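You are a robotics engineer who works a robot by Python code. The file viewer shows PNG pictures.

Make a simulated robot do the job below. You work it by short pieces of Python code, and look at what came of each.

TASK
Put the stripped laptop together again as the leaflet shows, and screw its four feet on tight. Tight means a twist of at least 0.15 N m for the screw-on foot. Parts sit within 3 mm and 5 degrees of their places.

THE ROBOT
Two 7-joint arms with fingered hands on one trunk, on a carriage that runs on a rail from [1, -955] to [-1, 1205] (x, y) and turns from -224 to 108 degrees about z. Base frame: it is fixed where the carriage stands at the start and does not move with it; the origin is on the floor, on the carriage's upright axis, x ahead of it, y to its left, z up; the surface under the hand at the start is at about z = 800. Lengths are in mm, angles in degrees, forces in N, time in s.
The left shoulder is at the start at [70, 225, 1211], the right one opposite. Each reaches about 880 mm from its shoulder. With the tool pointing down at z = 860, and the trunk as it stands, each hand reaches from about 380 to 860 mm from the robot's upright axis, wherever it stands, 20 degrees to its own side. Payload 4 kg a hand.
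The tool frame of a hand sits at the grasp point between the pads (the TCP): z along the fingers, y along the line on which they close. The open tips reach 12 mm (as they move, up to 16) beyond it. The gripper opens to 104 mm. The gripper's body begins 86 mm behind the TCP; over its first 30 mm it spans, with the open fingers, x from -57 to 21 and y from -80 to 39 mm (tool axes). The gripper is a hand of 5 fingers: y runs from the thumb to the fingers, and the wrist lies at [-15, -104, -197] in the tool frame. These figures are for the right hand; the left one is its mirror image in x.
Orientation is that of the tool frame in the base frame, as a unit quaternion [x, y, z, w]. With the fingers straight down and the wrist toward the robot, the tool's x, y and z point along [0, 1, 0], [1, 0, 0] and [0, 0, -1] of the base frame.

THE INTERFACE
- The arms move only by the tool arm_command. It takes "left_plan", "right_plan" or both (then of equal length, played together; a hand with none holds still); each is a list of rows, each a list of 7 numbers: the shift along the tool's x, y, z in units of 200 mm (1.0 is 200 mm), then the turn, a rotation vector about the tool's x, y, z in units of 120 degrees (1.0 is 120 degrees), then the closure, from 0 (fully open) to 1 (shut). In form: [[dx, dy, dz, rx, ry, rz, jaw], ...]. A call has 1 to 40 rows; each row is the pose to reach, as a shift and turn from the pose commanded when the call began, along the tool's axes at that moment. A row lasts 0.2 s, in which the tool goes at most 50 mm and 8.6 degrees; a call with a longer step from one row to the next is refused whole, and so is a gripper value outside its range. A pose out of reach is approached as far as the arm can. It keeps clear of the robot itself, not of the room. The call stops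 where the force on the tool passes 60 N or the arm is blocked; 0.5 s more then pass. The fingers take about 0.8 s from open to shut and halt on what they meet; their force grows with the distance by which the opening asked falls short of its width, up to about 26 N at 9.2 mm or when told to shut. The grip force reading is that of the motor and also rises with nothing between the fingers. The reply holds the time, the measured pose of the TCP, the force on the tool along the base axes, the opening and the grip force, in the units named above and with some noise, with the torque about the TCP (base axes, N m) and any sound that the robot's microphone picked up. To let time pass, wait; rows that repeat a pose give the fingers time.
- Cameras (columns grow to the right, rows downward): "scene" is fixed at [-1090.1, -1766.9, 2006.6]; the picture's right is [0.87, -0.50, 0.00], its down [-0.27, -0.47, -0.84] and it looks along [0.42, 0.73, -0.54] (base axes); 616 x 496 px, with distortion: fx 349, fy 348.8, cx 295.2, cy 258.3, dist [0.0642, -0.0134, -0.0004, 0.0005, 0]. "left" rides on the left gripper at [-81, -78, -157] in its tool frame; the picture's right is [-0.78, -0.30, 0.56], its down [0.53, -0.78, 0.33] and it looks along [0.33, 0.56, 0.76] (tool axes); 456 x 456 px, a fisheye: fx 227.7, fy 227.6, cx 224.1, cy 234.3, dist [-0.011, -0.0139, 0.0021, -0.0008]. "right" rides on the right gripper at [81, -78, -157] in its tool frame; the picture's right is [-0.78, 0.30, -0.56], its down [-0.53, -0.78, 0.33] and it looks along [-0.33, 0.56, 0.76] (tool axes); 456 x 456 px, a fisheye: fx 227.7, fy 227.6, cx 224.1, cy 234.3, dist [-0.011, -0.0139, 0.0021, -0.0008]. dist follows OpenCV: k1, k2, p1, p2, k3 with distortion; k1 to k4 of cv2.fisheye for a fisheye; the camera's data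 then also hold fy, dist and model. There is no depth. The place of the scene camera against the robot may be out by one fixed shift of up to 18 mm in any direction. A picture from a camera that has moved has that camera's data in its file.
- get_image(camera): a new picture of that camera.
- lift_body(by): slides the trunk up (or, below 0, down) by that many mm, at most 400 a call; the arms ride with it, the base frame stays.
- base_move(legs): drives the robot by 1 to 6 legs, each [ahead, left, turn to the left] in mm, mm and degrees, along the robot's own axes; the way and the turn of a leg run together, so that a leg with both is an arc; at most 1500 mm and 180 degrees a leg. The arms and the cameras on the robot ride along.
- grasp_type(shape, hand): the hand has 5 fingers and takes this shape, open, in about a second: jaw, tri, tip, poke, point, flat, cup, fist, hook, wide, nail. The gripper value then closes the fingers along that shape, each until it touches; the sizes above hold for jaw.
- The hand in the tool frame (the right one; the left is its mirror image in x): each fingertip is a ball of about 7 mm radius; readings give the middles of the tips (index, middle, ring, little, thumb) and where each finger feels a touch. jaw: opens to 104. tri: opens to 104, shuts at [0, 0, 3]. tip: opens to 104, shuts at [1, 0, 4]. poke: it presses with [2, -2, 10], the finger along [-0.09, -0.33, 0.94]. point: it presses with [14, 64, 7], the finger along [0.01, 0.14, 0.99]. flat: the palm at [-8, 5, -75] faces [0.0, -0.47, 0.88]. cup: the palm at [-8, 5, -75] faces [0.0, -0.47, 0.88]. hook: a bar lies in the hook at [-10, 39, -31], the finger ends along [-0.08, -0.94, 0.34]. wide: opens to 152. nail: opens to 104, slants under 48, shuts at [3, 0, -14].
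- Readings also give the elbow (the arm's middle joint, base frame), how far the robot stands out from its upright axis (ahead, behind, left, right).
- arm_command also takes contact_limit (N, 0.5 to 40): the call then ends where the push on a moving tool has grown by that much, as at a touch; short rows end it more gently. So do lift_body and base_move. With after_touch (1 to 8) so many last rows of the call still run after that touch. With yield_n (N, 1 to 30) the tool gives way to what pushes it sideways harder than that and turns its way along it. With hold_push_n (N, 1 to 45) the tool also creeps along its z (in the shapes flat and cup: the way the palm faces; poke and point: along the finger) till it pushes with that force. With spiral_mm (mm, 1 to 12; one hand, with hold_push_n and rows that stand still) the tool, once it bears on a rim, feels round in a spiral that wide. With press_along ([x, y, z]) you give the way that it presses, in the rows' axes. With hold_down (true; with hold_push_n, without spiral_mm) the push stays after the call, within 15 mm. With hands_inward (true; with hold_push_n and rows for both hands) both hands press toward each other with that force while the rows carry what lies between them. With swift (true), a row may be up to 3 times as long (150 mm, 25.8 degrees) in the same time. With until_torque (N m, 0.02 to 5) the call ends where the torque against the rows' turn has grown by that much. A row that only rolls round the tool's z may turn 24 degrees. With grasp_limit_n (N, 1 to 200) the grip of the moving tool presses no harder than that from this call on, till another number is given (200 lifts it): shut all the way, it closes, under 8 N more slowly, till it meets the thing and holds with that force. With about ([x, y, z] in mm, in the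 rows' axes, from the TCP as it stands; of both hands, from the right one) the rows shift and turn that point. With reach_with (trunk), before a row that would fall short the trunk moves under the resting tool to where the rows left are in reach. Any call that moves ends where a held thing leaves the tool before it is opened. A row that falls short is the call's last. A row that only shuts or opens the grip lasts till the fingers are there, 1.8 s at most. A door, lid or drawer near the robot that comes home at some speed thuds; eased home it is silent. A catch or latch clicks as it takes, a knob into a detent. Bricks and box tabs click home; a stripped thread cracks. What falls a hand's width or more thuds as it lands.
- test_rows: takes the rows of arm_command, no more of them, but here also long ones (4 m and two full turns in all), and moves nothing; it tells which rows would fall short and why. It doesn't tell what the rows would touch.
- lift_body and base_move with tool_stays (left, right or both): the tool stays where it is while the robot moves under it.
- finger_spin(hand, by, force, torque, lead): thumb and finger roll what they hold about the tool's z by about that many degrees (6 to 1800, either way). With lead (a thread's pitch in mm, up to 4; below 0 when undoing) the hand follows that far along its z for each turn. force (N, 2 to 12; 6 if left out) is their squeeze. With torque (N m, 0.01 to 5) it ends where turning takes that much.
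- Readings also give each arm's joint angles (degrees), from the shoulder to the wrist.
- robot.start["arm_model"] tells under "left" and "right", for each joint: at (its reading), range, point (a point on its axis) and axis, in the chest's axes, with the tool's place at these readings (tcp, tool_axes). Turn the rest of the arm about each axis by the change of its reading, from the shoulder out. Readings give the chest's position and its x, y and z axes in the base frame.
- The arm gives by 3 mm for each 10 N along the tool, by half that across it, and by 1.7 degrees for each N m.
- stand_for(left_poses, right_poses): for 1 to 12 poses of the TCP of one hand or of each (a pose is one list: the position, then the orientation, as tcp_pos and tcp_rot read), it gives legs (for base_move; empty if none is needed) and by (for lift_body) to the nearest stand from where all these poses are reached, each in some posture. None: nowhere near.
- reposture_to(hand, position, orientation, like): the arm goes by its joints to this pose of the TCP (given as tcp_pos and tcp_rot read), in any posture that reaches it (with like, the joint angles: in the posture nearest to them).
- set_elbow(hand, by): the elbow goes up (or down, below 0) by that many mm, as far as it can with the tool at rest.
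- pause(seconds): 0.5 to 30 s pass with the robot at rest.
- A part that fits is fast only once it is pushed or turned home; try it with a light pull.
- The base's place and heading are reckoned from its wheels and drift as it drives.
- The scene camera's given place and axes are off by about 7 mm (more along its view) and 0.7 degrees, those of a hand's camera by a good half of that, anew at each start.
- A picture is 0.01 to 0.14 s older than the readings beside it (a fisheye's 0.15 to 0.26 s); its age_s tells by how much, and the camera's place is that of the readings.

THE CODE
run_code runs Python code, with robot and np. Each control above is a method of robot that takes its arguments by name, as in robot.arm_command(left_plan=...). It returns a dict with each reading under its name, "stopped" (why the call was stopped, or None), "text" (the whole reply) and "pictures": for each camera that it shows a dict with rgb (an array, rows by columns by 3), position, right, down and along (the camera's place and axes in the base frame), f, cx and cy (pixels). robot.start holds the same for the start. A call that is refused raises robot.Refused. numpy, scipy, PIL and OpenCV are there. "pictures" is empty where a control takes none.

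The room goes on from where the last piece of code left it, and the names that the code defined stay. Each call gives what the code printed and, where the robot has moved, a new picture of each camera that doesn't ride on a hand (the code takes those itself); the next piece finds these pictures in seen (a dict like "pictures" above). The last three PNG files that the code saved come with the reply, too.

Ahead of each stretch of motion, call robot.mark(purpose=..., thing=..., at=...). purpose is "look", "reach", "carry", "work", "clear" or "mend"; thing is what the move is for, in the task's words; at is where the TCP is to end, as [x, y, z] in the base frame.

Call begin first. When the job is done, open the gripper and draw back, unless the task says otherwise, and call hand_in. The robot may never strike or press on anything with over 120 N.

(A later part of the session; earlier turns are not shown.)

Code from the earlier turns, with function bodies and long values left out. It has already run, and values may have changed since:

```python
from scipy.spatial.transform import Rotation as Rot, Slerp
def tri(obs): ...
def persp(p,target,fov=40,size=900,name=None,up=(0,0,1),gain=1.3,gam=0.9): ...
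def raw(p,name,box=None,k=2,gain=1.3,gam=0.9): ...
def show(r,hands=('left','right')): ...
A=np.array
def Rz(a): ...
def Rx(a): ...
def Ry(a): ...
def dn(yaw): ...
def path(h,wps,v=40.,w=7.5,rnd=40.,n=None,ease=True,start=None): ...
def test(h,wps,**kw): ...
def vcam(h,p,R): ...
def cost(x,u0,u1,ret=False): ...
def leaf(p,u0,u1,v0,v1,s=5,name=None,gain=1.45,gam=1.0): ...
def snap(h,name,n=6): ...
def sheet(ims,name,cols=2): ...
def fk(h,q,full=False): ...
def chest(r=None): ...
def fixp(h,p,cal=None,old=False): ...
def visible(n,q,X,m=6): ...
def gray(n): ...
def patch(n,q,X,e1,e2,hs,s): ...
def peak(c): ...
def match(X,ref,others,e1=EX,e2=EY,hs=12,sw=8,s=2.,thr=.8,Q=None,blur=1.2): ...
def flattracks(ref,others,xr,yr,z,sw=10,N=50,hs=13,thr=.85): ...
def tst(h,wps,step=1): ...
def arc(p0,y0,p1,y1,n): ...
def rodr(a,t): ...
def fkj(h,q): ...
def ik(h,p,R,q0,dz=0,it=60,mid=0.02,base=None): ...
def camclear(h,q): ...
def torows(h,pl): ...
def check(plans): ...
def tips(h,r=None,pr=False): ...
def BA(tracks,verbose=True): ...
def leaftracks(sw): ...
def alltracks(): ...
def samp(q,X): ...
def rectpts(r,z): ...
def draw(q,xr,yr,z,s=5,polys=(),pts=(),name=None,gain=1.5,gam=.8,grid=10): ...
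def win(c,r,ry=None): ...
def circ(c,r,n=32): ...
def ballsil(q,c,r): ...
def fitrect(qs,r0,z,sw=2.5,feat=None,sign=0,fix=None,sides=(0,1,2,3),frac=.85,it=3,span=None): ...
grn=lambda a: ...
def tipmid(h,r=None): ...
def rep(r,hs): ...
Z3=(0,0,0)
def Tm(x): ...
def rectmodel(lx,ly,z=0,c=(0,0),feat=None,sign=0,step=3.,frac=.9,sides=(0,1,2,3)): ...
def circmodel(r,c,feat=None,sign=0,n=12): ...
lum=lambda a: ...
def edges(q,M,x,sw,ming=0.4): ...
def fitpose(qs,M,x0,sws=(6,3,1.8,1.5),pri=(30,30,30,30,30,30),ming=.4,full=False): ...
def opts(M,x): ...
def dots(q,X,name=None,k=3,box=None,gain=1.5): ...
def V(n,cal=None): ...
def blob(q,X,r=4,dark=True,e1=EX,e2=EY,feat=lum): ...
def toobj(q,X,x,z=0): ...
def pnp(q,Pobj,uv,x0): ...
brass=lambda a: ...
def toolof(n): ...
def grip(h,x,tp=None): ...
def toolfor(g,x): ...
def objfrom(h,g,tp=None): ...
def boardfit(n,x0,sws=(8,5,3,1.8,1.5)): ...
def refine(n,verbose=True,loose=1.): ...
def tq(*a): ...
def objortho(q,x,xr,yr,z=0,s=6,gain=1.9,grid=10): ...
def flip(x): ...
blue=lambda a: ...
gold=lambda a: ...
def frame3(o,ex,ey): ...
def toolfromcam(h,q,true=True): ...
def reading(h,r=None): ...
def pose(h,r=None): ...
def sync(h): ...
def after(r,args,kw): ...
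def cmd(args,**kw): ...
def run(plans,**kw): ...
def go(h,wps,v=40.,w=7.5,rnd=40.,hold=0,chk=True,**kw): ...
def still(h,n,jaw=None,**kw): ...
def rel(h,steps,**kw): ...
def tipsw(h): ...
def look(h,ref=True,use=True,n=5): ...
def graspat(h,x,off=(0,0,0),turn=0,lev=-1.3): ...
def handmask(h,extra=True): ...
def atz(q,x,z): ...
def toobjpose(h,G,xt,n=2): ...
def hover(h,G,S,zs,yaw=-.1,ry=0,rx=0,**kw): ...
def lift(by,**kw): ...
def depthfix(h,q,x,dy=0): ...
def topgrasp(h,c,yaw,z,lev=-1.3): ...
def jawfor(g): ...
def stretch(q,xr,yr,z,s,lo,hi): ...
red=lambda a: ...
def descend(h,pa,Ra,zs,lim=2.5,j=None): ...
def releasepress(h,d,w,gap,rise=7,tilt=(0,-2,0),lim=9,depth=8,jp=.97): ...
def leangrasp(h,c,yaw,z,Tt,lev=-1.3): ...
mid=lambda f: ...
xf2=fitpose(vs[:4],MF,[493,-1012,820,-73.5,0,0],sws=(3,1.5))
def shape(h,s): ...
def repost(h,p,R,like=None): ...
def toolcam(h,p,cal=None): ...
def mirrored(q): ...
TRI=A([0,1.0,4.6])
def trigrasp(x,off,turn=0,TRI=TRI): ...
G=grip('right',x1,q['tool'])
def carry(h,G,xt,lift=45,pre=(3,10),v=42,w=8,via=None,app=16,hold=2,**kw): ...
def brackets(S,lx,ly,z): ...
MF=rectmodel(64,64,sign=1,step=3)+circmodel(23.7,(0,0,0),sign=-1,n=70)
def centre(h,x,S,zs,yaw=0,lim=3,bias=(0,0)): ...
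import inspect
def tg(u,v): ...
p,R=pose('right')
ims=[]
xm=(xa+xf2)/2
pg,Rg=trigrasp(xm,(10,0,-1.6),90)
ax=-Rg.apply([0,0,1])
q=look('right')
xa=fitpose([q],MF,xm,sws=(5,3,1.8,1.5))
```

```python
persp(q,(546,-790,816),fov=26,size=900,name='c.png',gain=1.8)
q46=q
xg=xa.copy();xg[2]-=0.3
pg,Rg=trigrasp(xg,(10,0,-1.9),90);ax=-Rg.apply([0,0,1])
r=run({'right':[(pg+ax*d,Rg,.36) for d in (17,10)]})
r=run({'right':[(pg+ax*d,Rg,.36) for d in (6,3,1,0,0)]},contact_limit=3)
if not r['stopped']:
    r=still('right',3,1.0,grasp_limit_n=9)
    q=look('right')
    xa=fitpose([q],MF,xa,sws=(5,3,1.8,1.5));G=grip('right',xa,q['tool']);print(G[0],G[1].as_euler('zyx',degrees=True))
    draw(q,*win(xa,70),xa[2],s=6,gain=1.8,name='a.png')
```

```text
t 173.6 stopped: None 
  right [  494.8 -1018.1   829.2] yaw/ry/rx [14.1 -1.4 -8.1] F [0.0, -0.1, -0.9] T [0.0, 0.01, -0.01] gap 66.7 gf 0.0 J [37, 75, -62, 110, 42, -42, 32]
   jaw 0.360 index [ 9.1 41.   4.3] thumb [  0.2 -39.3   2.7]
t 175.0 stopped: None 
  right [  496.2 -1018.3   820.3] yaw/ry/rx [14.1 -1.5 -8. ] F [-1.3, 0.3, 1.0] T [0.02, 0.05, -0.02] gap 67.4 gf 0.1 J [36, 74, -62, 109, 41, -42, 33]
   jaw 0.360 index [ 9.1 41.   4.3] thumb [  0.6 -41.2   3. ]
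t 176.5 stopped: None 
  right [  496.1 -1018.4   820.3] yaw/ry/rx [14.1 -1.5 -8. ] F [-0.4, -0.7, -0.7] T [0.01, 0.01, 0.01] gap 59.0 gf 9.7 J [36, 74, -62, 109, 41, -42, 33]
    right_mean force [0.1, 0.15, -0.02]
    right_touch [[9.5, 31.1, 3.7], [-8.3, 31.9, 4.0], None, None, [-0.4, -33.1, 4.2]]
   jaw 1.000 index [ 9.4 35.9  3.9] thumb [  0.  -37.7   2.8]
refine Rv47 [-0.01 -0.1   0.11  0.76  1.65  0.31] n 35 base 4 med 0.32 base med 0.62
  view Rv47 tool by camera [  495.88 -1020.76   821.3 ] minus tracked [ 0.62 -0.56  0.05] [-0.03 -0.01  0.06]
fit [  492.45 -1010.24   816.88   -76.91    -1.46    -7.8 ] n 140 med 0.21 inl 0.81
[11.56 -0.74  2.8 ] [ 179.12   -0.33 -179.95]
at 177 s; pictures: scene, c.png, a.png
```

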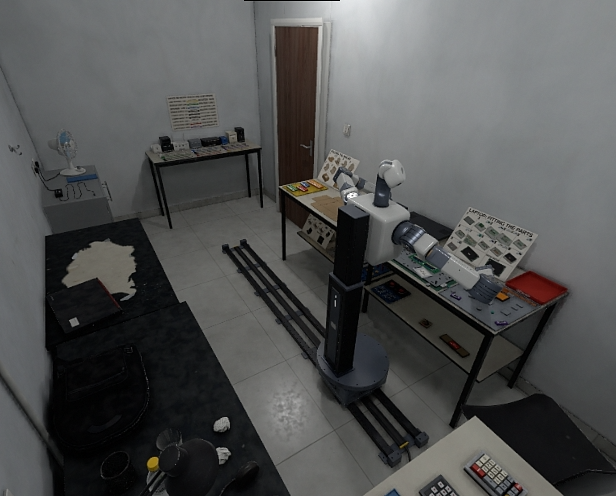

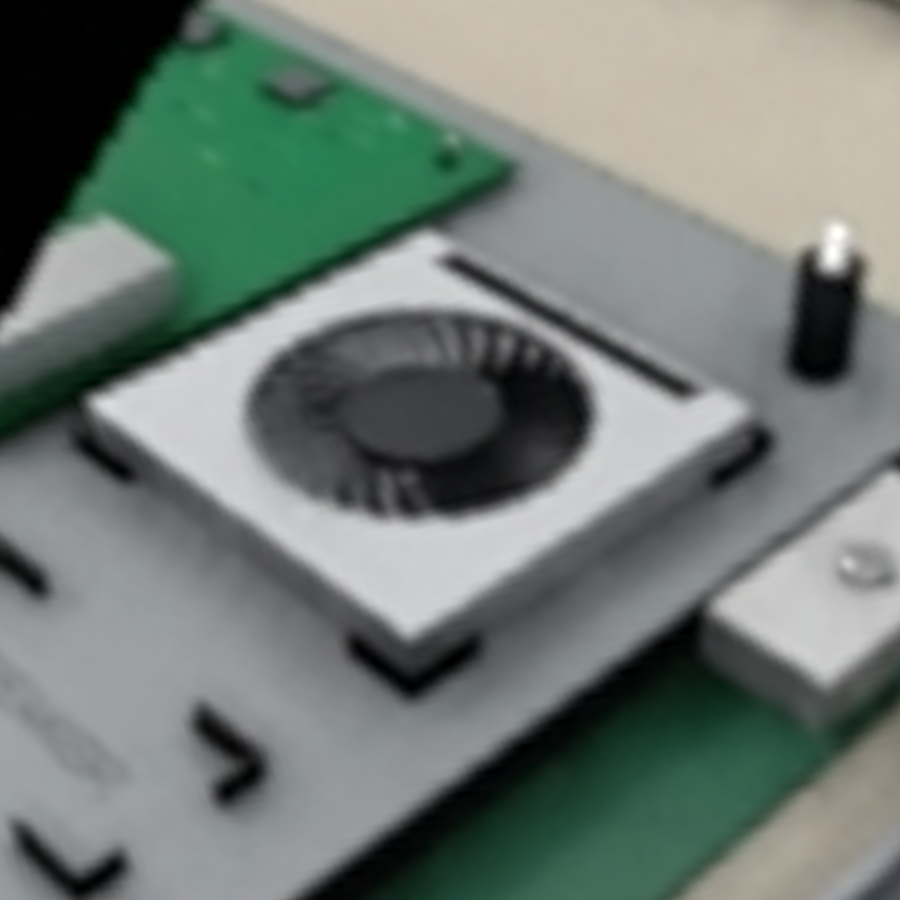

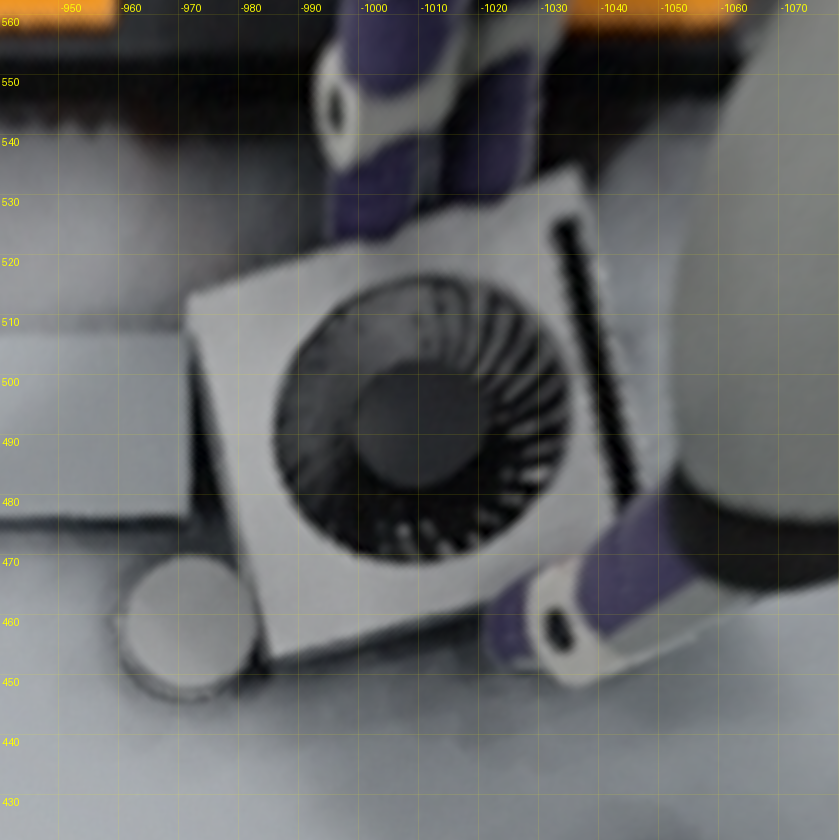

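```python
xt=[546,-491.3,831,0,0,-3]
pT,RT=toolfor(G,xt);print(pT)
robot.mark(purpose='carry',thing='fan',at=[float(pT[0]),float(pT[1]),825.])
r=carry('right',G,xt,lift=50,app=18)
q=look('right');ql=look('left',use=False)
xa=fitpose([q],MF,objfrom('right',G),sws=(5,3,1.8,1.5));G=grip('right',xa,q['tool']);print(G[0],G[1].as_euler('zyx',degrees=True))
xb=fitpose([q,ql],MF,xa,sws=(3,1.8,1.5))
sheet([draw(q,*win((546,-491),55),816,s=7,gain=1.8),draw(ql,*win((546,-491),55),816,s=7,gain=1.8)],'a.png')
```

```text
[ 557.53 -490.24  833.82]
   ! tracked [ 557.53 -490.24  833.82] read [ 557.2 -490.1  830. ]
t 180.6 stopped: None 
  right [ 557.2 -490.1  830. ] yaw/ry/rx [91.3 -0.3 -3. ] F [0.6, -0.5, -0.2] T [0.0, -0.01, 0.01] gap 58.8 gf 8.9 J [65, -2, -79, 55, 86, -58, -44]
    right_mean force [0.61, 0.56, -0.67]
    right_touch [[9.1, 30.4, 3.9], [-7.9, 31.6, 3.8], None, None, [0.2, -33.2, 5.0]]
   jaw 1.000 index [ 9.4 35.9  3.9] thumb [  0.  -37.7   2.8]
refine Rv48 [ 0.   -0.07  0.08  1.5   1.52  0.93] n 6 base 5 med 0.31 base med 0.28
  view Rv48 tool by camera [ 558.46 -489.24  830.24] minus tracked [ 0.93  0.99 -3.58] [0.   0.21 0.25]
refine Lv49 [ 0.09  0.16  0.   -0.2   1.82  0.52] n 31 base 12 med 0.17 base med 0.2
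  view Lv49 tool by camera [ 503.22 -317.22  901.33] minus tracked [3.22 2.78 1.33] [ 0.17  0.01 -0.21]
fit [ 546.8  -490.54  827.17    0.41   -0.9    -2.88] n 140 med 0.20 inl 0.85
[11.68 -0.9   3.1 ] [179.27   0.78 179.96]
fit [ 547.22 -490.23  826.34    0.45   -1.22   -2.24] n 271 med 0.24 inl 0.83
at 181 s; pictures: scene, a.png
```

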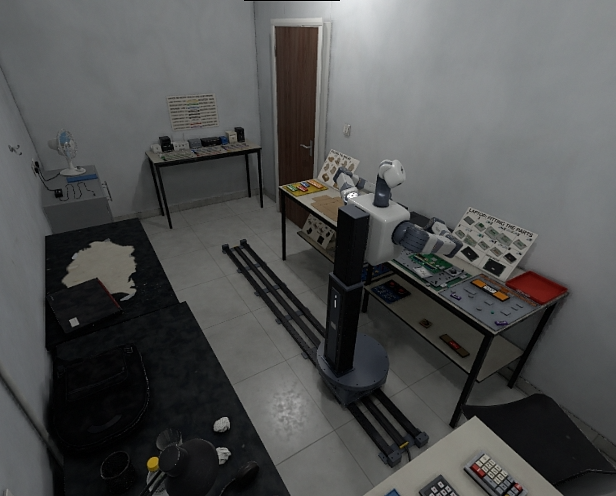

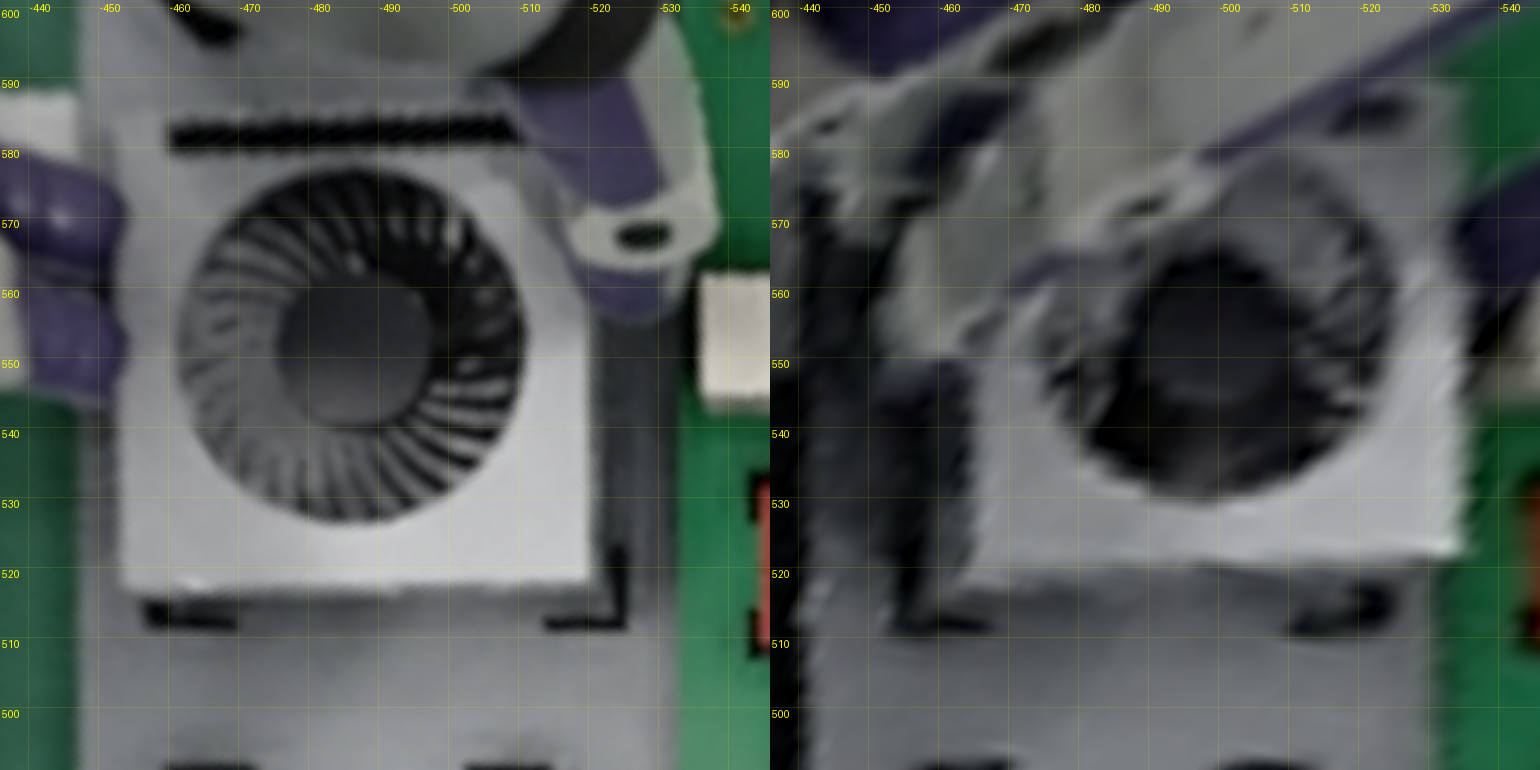

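```python
d=A([-1.0,-1.3,0]);w=(0,0.8,-0.4)
r=rel('right',[(d+[0,0,-z],w,None) for z in (0.5,2,3.5,5,6.5,7.5)],contact_limit=3)
robot.pause(seconds=0.5)
q=look('right');ql=look('left',use=False)
xa=fitpose([q],MF,objfrom('right',G),sws=(4,3,1.8,1.5))
sheet([draw(q,*win((546,-491),55),816,s=7,gain=1.8),draw(ql,*win((546,-491),55),816,s=7,gain=1.8)],'a.png')
```

```text
t 182.2 stopped: stopped in row 5 (right hand): the force on the tool changed by as much as was asked; the commanded pose now lies on the row's line, as far along as the tool got 
  right [ 556.4 -490.   827.7] yaw/ry/rx [90.7  0.4 -3.1] F [0.1, 0.1, 1.0] T [0.01, -0.03, 0.02] gap 58.6 gf 9.2 J [66, -2, -82, 54, 89, -57, -44]
    right_touch [[8.8, 31.3, 3.9], [-8.0, 30.9, 3.1], None, None, [0.3, -32.3, 5.7]]
   jaw 1.000 index [ 9.4 35.9  3.9] thumb [  0.  -37.7   2.8]
refine Rv50 [-0.04  0.01  0.06  0.89  1.14  0.16] n 6 base 5 med 0.3 base med 0.33
  view Rv50 tool by camera [ 557.36 -489.61  827.62] minus tracked [ 0.88 -0.11 -0.51] [0.02 0.06 0.08]
refine Lv51 [ 0.1   0.17  0.01 -0.27  1.72  0.08] n 31 base 12 med 0.2 base med 0.23
  view Lv51 tool by camera [ 502.83 -317.1   901.88] minus tracked [2.83 2.9  1.88] [ 0.16 -0.01 -0.19]
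fit [ 545.39 -491.15  824.19    0.29   -2.45   -2.41] n 141 med 0.13 inl 0.88
at 183 s; pictures: scene, a.png
```

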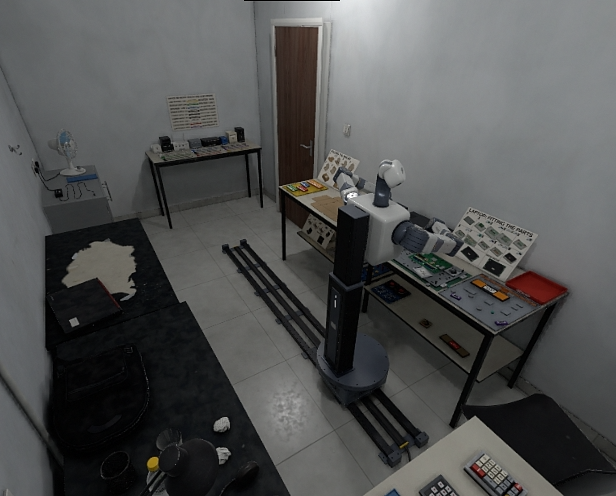

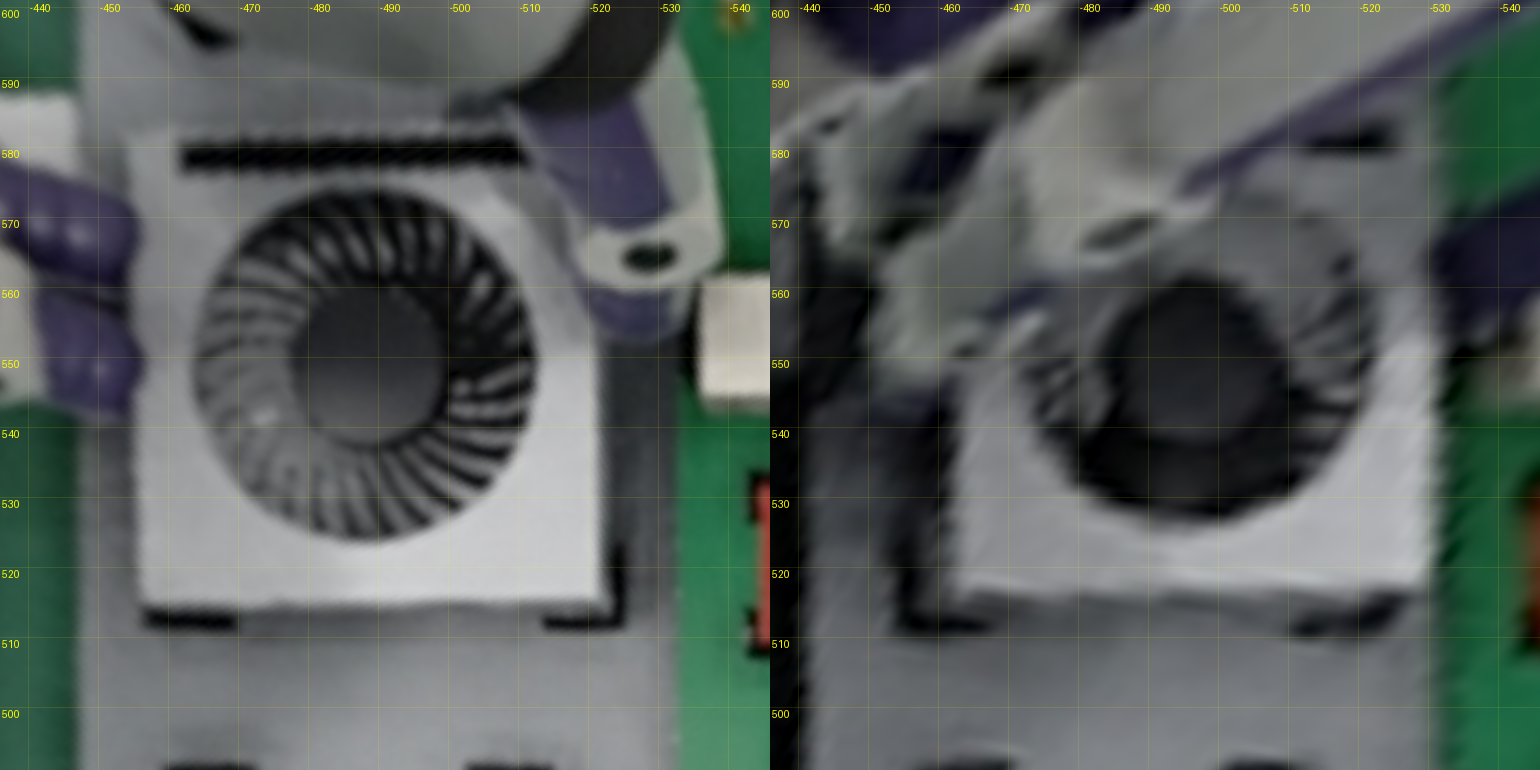

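```python
r=rel('right',[((-0.5,-0.6,0.7),(0,0,-0.3),None),((-0.9,-1.1,0.5),(0,0,-0.3),None)])
r=rel('right',[((0,0,-z),Z3,None) for z in (1.5,3,4.2,5.2)],contact_limit=3)
robot.pause(seconds=0.5)
q=look('right');ql=look('left',use=False)
xa=fitpose([q],MF,xa+[-.7,-1,-2,0,0,0],sws=(4,3,1.8,1.5))
sheet([draw(q,*win((546,-491),55),816,s=7,gain=1.8),draw(ql,*win((546,-491),55),816,s=7,gain=1.8)],'a.png')
```

```text
t 183.4 stopped: None 
  right [ 557.1 -490.6  828.9] yaw/ry/rx [90.2  0.6 -3. ] F [0.4, -0.2, 0.4] T [0.01, 0.01, 0.0] gap 58.6 gf 9.0 J [67, -2, -84, 55, 90, -56, -43]
    right_touch [[9.0, 31.2, 3.8], [-8.1, 30.9, 4.3], None, None, [0.4, -33.2, 5.0]]
   jaw 1.000 index [ 9.4 35.9  3.9] thumb [  0.  -37.7   2.8]
t 184.7 stopped: stopped in row 4 (right hand): the force on the tool changed by as much as was asked; the commanded pose now lies on the row's line, as far along as the tool got 
  right [ 555.7 -490.6  828.2] yaw/ry/rx [90.4  0.4 -3. ] F [0.6, -0.2, 0.7] T [0.08, -0.02, 0.02] gap 58.3 gf 9.2 J [67, -2, -84, 55, 90, -56, -43]
    right_touch [[8.5, 31.9, 3.3], [-9.8, 31.0, 4.7], None, None, [1.3, -33.2, 6.2]]
   jaw 1.000 index [ 9.4 35.9  3.9] thumb [  1.4 -38.4   3.1]
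refine Rv52 [-0.05  0.01  0.02  0.55  1.32  0.64] n 6 base 5 med 0.32 base med 0.26
  view Rv52 tool by camera [ 556.76 -490.64  827.78] minus tracked [ 1.16 -0.22 -0.53] [-0.    0.05 -0.01]
refine Lv53 [ 0.09  0.19  0.01 -0.27  1.66  0.25] n 34 base 11 med 0.21 base med 0.21
  view Lv53 tool by camera [ 502.92 -317.15  901.7 ] minus tracked [2.92 2.85 1.7 ] [ 0.15 -0.02 -0.19]
fit [ 544.96 -491.99  824.54   -1.41   -2.57   -1.62] n 143 med 0.13 inl 0.88
at 185 s; pictures: scene, a.png
```

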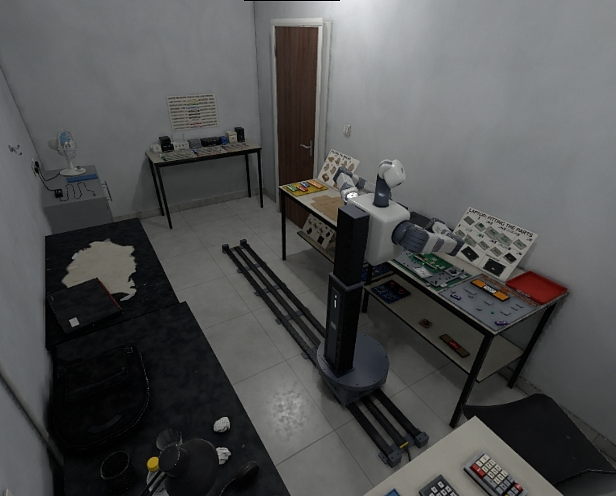

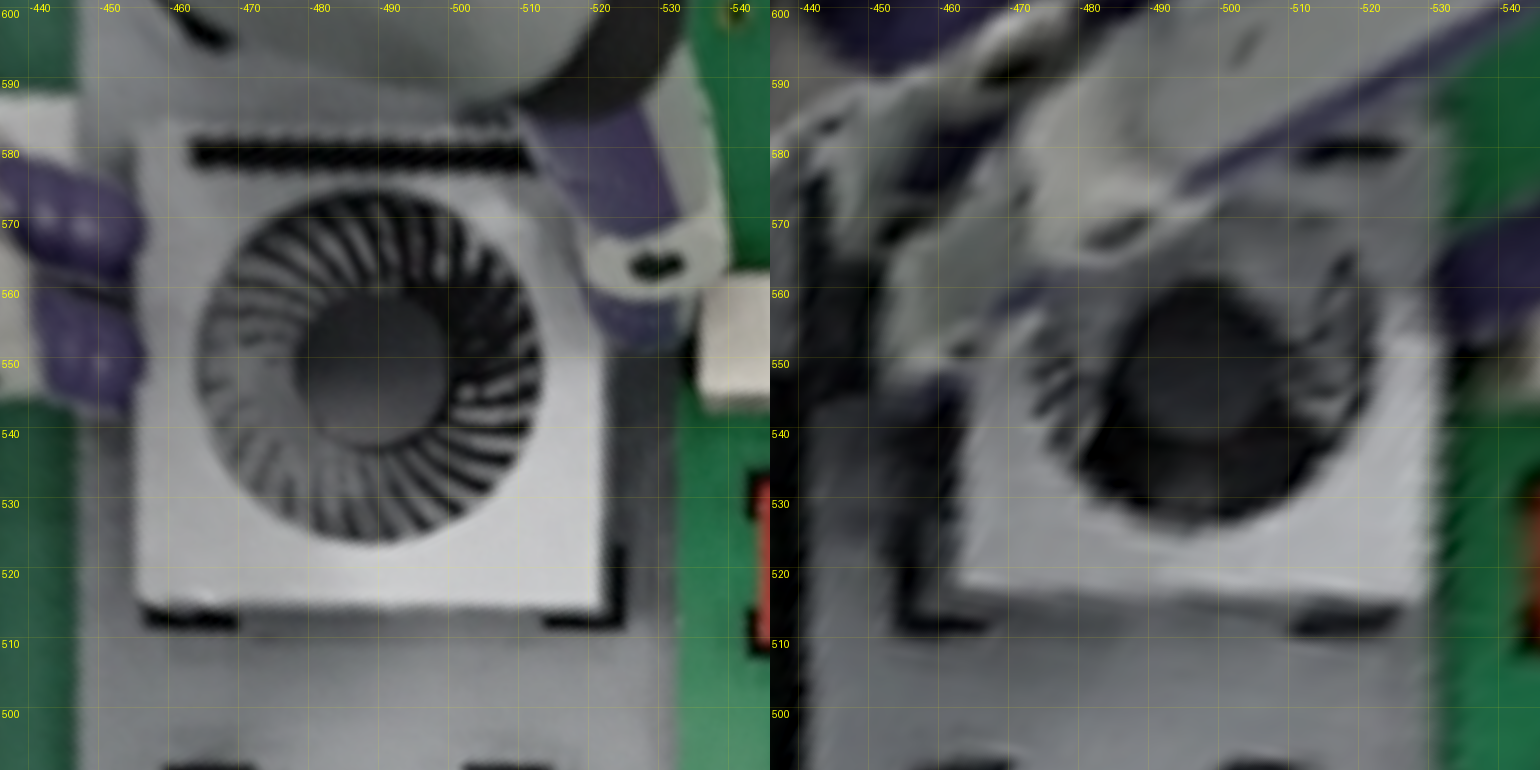

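```python
d=A([0.3,0.9,0.8]);w=A([0,0,0.9])
r=rel('right',[(d,w,None),(d,w,None),(d,w,0.36),(d+[0,0.5,5],w,0.36),(d+[-3,1,13],w+[2,0,0],0.36),(d+[-9,0,14],w+[3,0,0],0.75),(d+[-10,0,14],w+[3,0,0],0.92),(d+[-10,0,14],w+[3,0,0],0.92)])
print([l for l in r['text'].split('\n') if 'heard' in l])
q=look('right');ql=look('left',use=False)
xa=fitpose([q],MF,[545.3,-491.3,822.5,0,0,0],sws=(4,3,1.8,1.5))
sheet([draw(q,*win((546,-491),55),816,s=7,gain=1.8),draw(ql,*win((546,-491),55),816,s=7,gain=1.8)],'a.png')
```

```text
t 188.5 stopped: None 
  right [ 546.4 -489.9  842.3] yaw/ry/rx [91.   0.6  0.1] F [0.6, 0.4, 0.1] T [0.02, 0.02, -0.02] gap 9.0 gf 0.1 J [66, 1, -82, 60, 91, -55, -43]
   jaw 0.920 index [ 8.9 11.4  4.1] thumb [ -0.1 -12.    2.5]
[]
refine Rv54 [-0.04 -0.02  0.03  1.02  1.36  0.62] n 6 base 5 med 0.21 base med 0.17
  view Rv54 tool by camera [ 547.82 -489.32  841.67] minus tracked [ 0.76  0.42 -0.91] [ 0.14  0.11 -0.03]
refine Lv55 [ 0.07  0.18  0.   -0.29  1.89  0.19] n 36 base 11 med 0.16 base med 0.19
  view Lv55 tool by camera [ 503.13 -316.99  901.66] minus tracked [3.13 3.01 1.66] [ 0.14 -0.01 -0.2 ]
fit [ 545.84 -491.19  823.88    0.56   -3.37   -0.47] n 127 med 0.24 inl 0.76
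at 189 s; pictures: scene, a.png
```

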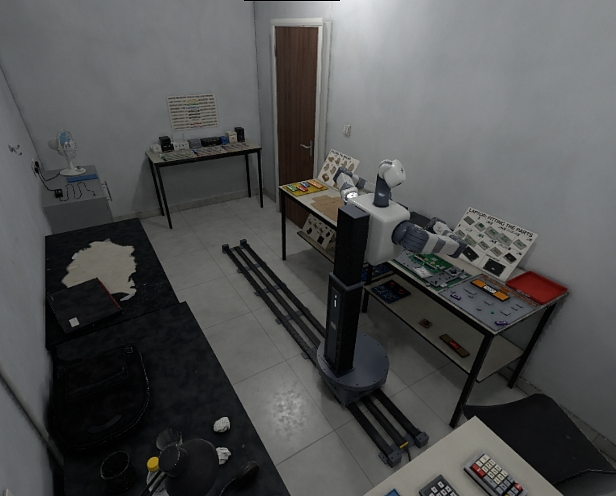

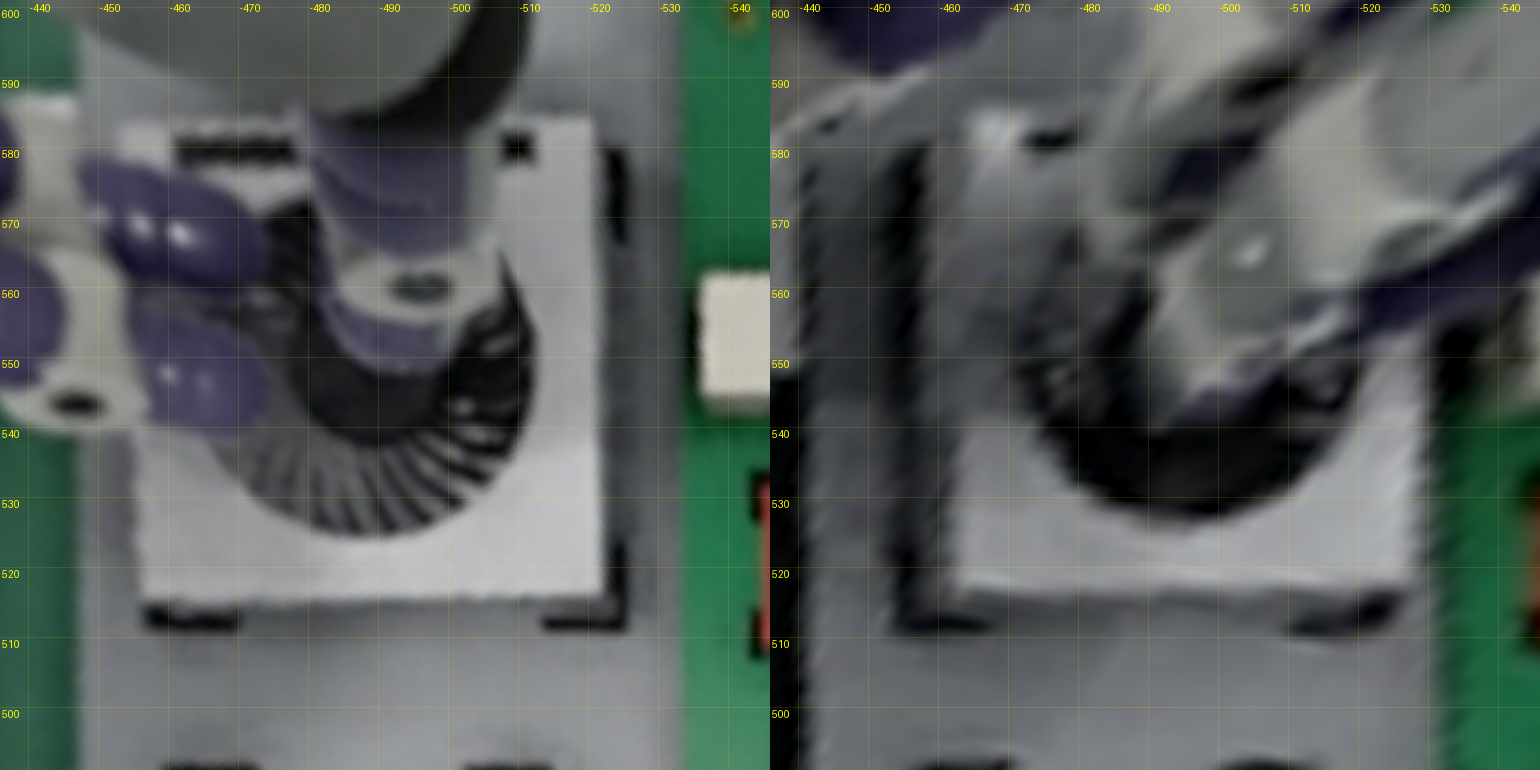

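```python
robot.mark(purpose='work',thing='fan',at=[546,-491,833])
r=rel('right',[((0,-0.7,-z),Z3,None) for z in (3,5,6.5,8,9.5,11)],contact_limit=3)
r=rel('right',[((-x,-0.15*x,0),(0,0,-0.2*x),None) for x in (0.8,1.6,2.4,3.0,3.0,3.0)],hold_push_n=5)
print([l for l in r['text'].split('\n') if 'heard' in l])
q=look('right');ql=look('left',use=False)
xa=fitpose([q],MF,[545.3,-491.3,822.5,0,0,0],sws=(4,3,1.8,1.5))
sheet([draw(q,*win((546,-491),55),816,s=7,gain=1.8),draw(ql,*win((546,-491),55),816,s=7,gain=1.8)],'a.png')
```

```text
t 190.5 stopped: stopped in row 6 (right hand): the force on the tool changed by as much as was asked; the commanded pose now lies on the row's line, as far along as the tool got 
  right [ 544.2 -489.7  833.5] yaw/ry/rx [91.   0.6  0.2] F [-0.6, 0.8, 0.8] T [0.0, -0.04, -0.01] gap 8.9 gf 0.0 J [66, 1, -82, 60, 90, -55, -43]
    right_touch [None, [-12.4, 9.2, 11.7], None, None, None]
   jaw 0.920 index [ 8.9 11.4  4.1] thumb [ -0.1 -12.    2.5]
t 192.2 stopped: None 
  right [ 542.7 -490.   833.5] yaw/ry/rx [90.7  0.3  0.2] F [0.7, 0.0, 7.3] T [-0.03, 0.05, 0.0] gap 8.6 gf 0.1 J [65, 2, -82, 61, 90, -54, -42]
    right_mean force [0.28, 0.21, 5.59]
    right_touch [[5.3, 11.7, 12.3], None, None, None, [3.3, -13.7, 11.5]]
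   jaw 0.920 index [ 8.9 11.4  4.1] thumb [-0.3 -9.9  2.8]
[]
refine Rv56 [0.06 0.01 0.07 0.31 2.43 0.53] n 6 base 5 med 0.17 base med 0.21
  view Rv56 tool by camera [ 543.58 -490.93  832.37] minus tracked [ 1.36 -1.29 -1.11] [-0.06  0.06  0.03]
refine Lv57 [ 0.05  0.05 -0.01  0.73  1.11 -1.17] n 41 base 11 med 0.19 base med 0.2
  view Lv57 tool by camera [ 502.88 -317.49  901.32] minus tracked [2.88 2.51 1.32] [ 0.07 -0.04 -0.23]
fit [ 544.3  -491.45  822.25    0.03   -0.14   -0.57] n 122 med 0.27 inl 0.78
at 192 s; pictures: scene, a.png
```

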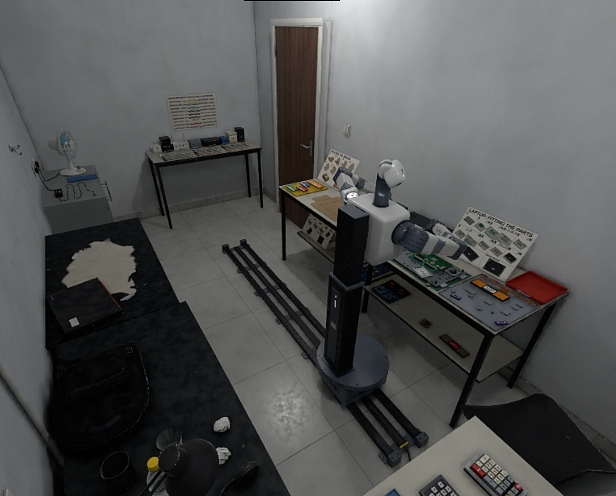

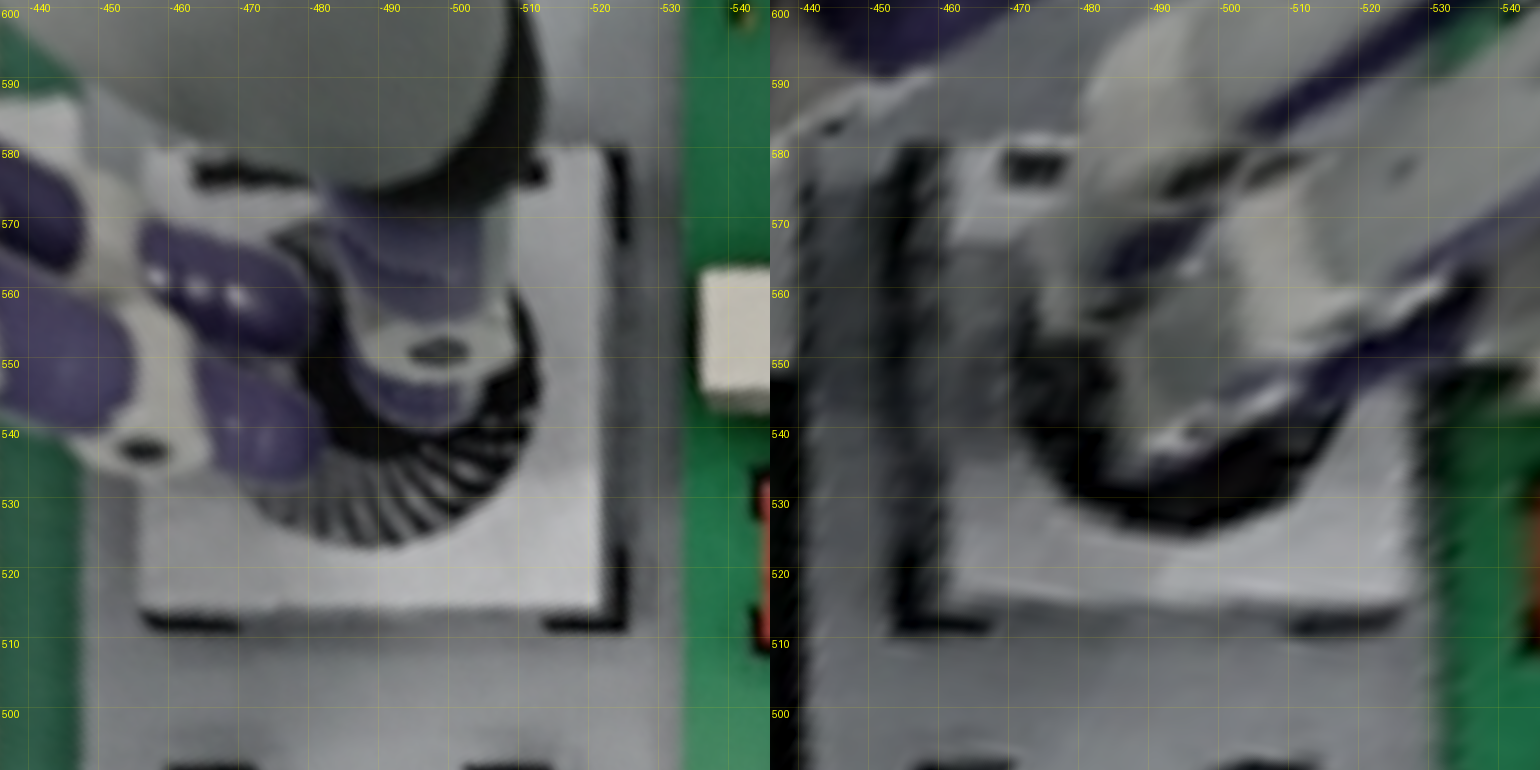

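```python
r=rel('right',[((0,0,-z),Z3,None) for z in (1.5,3,4.5,6)],contact_limit=7)
print([l for l in r['text'].split('\n') if 'heard' in l])
ims=[]
for n in ['Rv45','R4','R5']:
    qq=V(n);print(n,qq['position'])
    ims.append(draw(qq,(595,705),(-1215,-855),815,s=4,gain=1.8))
sheet(ims,'a.png',cols=1)
```

```text
t 193.6 stopped: stopped in row 4 (right hand): the force on the tool changed by as much as was asked; the commanded pose now lies on the row's line, as far along as the tool got 
  right [ 543.7 -490.9  834.4] yaw/ry/rx [90.7  0.5  0.1] F [0.6, 0.6, 3.4] T [-0.09, 0.01, 0.02] gap 8.4 gf 0.1 J [65, 2, -82, 61, 89, -54, -42]
    right_touch [None, None, None, None, [2.8, -17.5, 12.9]]
   jaw 0.920 index [ 9.4 14.   3.7] thumb [ -1.4 -14.1   4.5]
[]
Rv45 [ 541.96 -897.52  985.27]
R4 [ 335.36 -992.17 1108.12]
R5 [ 335.66 -991.35 1187.64]
at 194 s; pictures: scene, a.png
```

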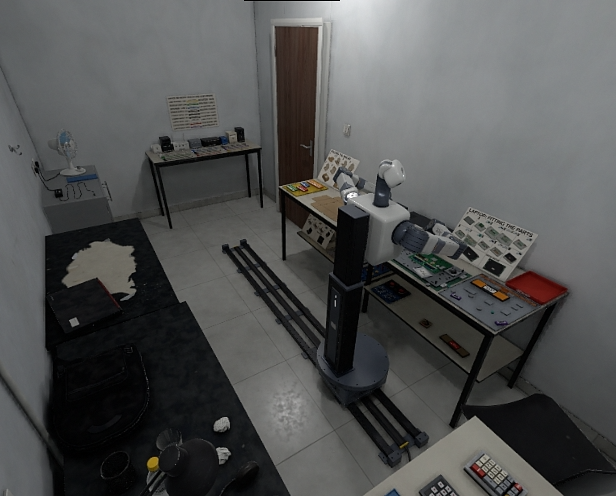

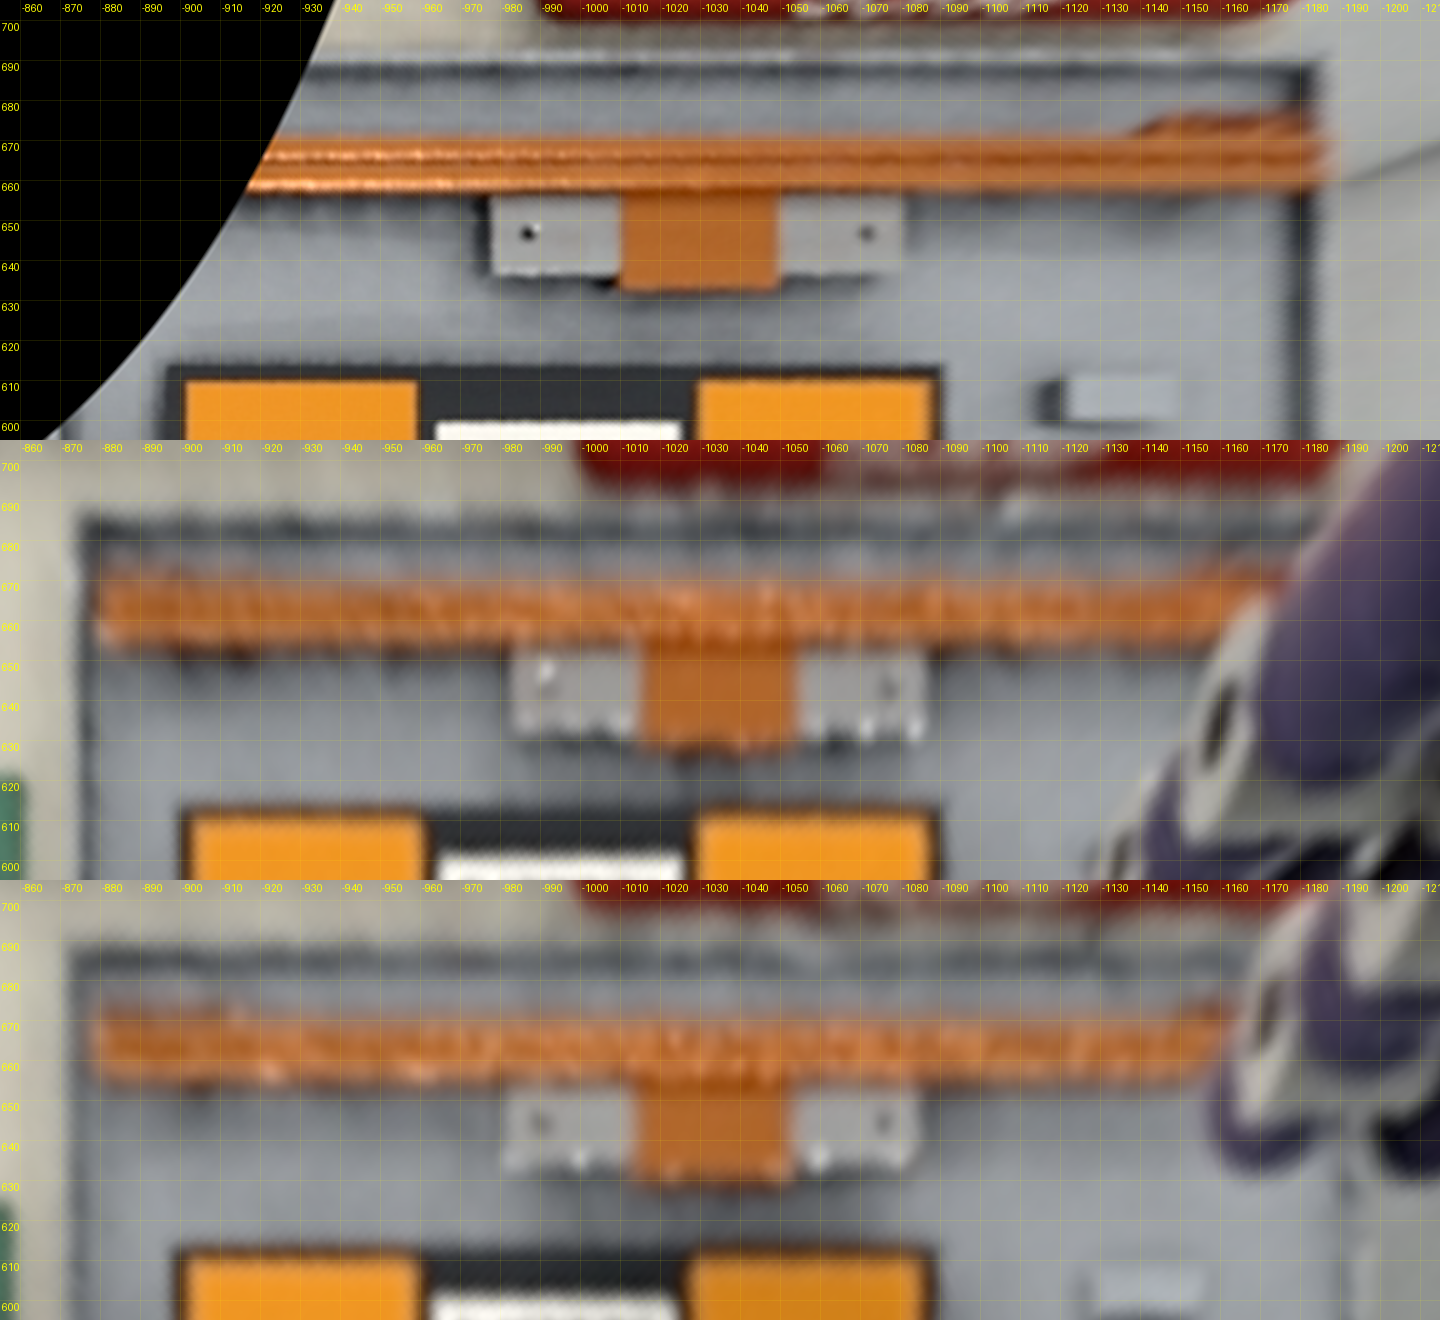

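```python
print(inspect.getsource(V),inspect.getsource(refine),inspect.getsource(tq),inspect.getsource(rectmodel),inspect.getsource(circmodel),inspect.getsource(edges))
persp(V('Rv45'),(650,-1030,813),fov=36,size=800,name='a.png',gain=1.8)
persp(V('Rv46'),(660,-940,813),fov=36,size=800,name='b.png',gain=1.8)
persp(V('LA'),(665,-900,813),fov=20,size=800,name='c.png',gain=1.8)
```

```text
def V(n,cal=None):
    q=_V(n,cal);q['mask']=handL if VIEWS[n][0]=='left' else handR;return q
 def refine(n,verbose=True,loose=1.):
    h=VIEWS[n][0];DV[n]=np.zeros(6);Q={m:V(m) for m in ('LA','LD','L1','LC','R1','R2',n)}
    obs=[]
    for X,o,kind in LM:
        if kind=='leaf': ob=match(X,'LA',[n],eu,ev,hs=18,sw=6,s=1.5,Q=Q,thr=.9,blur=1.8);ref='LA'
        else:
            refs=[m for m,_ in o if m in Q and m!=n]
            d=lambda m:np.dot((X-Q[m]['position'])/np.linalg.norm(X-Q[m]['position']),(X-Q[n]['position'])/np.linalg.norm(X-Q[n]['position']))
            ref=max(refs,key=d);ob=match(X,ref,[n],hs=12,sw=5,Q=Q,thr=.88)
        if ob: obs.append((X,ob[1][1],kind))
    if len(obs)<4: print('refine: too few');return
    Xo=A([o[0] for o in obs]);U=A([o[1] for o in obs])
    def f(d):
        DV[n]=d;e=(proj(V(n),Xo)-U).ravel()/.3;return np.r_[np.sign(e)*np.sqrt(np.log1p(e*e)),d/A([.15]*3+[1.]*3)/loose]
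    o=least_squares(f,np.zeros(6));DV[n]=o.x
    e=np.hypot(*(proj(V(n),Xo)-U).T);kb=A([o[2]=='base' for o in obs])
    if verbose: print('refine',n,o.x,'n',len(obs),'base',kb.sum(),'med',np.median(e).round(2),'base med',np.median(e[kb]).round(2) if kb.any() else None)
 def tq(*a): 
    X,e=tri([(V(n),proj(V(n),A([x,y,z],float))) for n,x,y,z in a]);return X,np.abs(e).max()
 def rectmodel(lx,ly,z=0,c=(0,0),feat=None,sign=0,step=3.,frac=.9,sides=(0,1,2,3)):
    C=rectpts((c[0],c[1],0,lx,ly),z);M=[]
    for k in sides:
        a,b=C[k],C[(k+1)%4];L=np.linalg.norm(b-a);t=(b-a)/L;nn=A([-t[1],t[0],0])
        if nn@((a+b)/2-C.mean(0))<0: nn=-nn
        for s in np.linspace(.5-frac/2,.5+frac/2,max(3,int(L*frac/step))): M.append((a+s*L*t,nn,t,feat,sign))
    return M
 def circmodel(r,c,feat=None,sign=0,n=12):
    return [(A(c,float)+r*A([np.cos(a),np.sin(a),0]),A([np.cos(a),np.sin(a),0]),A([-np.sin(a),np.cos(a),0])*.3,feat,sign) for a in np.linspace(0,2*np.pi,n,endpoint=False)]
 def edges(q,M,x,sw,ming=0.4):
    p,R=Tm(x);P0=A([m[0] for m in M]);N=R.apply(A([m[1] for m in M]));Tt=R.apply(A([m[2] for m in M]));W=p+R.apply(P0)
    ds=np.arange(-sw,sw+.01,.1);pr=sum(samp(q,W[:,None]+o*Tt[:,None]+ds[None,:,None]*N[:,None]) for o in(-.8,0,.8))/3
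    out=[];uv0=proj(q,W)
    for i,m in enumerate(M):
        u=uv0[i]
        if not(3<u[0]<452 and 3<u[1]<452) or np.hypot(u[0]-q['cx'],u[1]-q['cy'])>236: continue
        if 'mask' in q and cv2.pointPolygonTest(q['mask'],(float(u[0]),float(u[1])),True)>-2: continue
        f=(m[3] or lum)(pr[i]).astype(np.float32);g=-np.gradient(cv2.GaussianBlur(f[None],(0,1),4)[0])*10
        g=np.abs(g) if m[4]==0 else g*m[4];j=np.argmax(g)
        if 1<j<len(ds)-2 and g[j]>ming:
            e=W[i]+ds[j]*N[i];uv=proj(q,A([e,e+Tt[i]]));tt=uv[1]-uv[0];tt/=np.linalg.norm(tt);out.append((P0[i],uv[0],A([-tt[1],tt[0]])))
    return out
at 194 s; pictures: a.png, b.png, c.png
```

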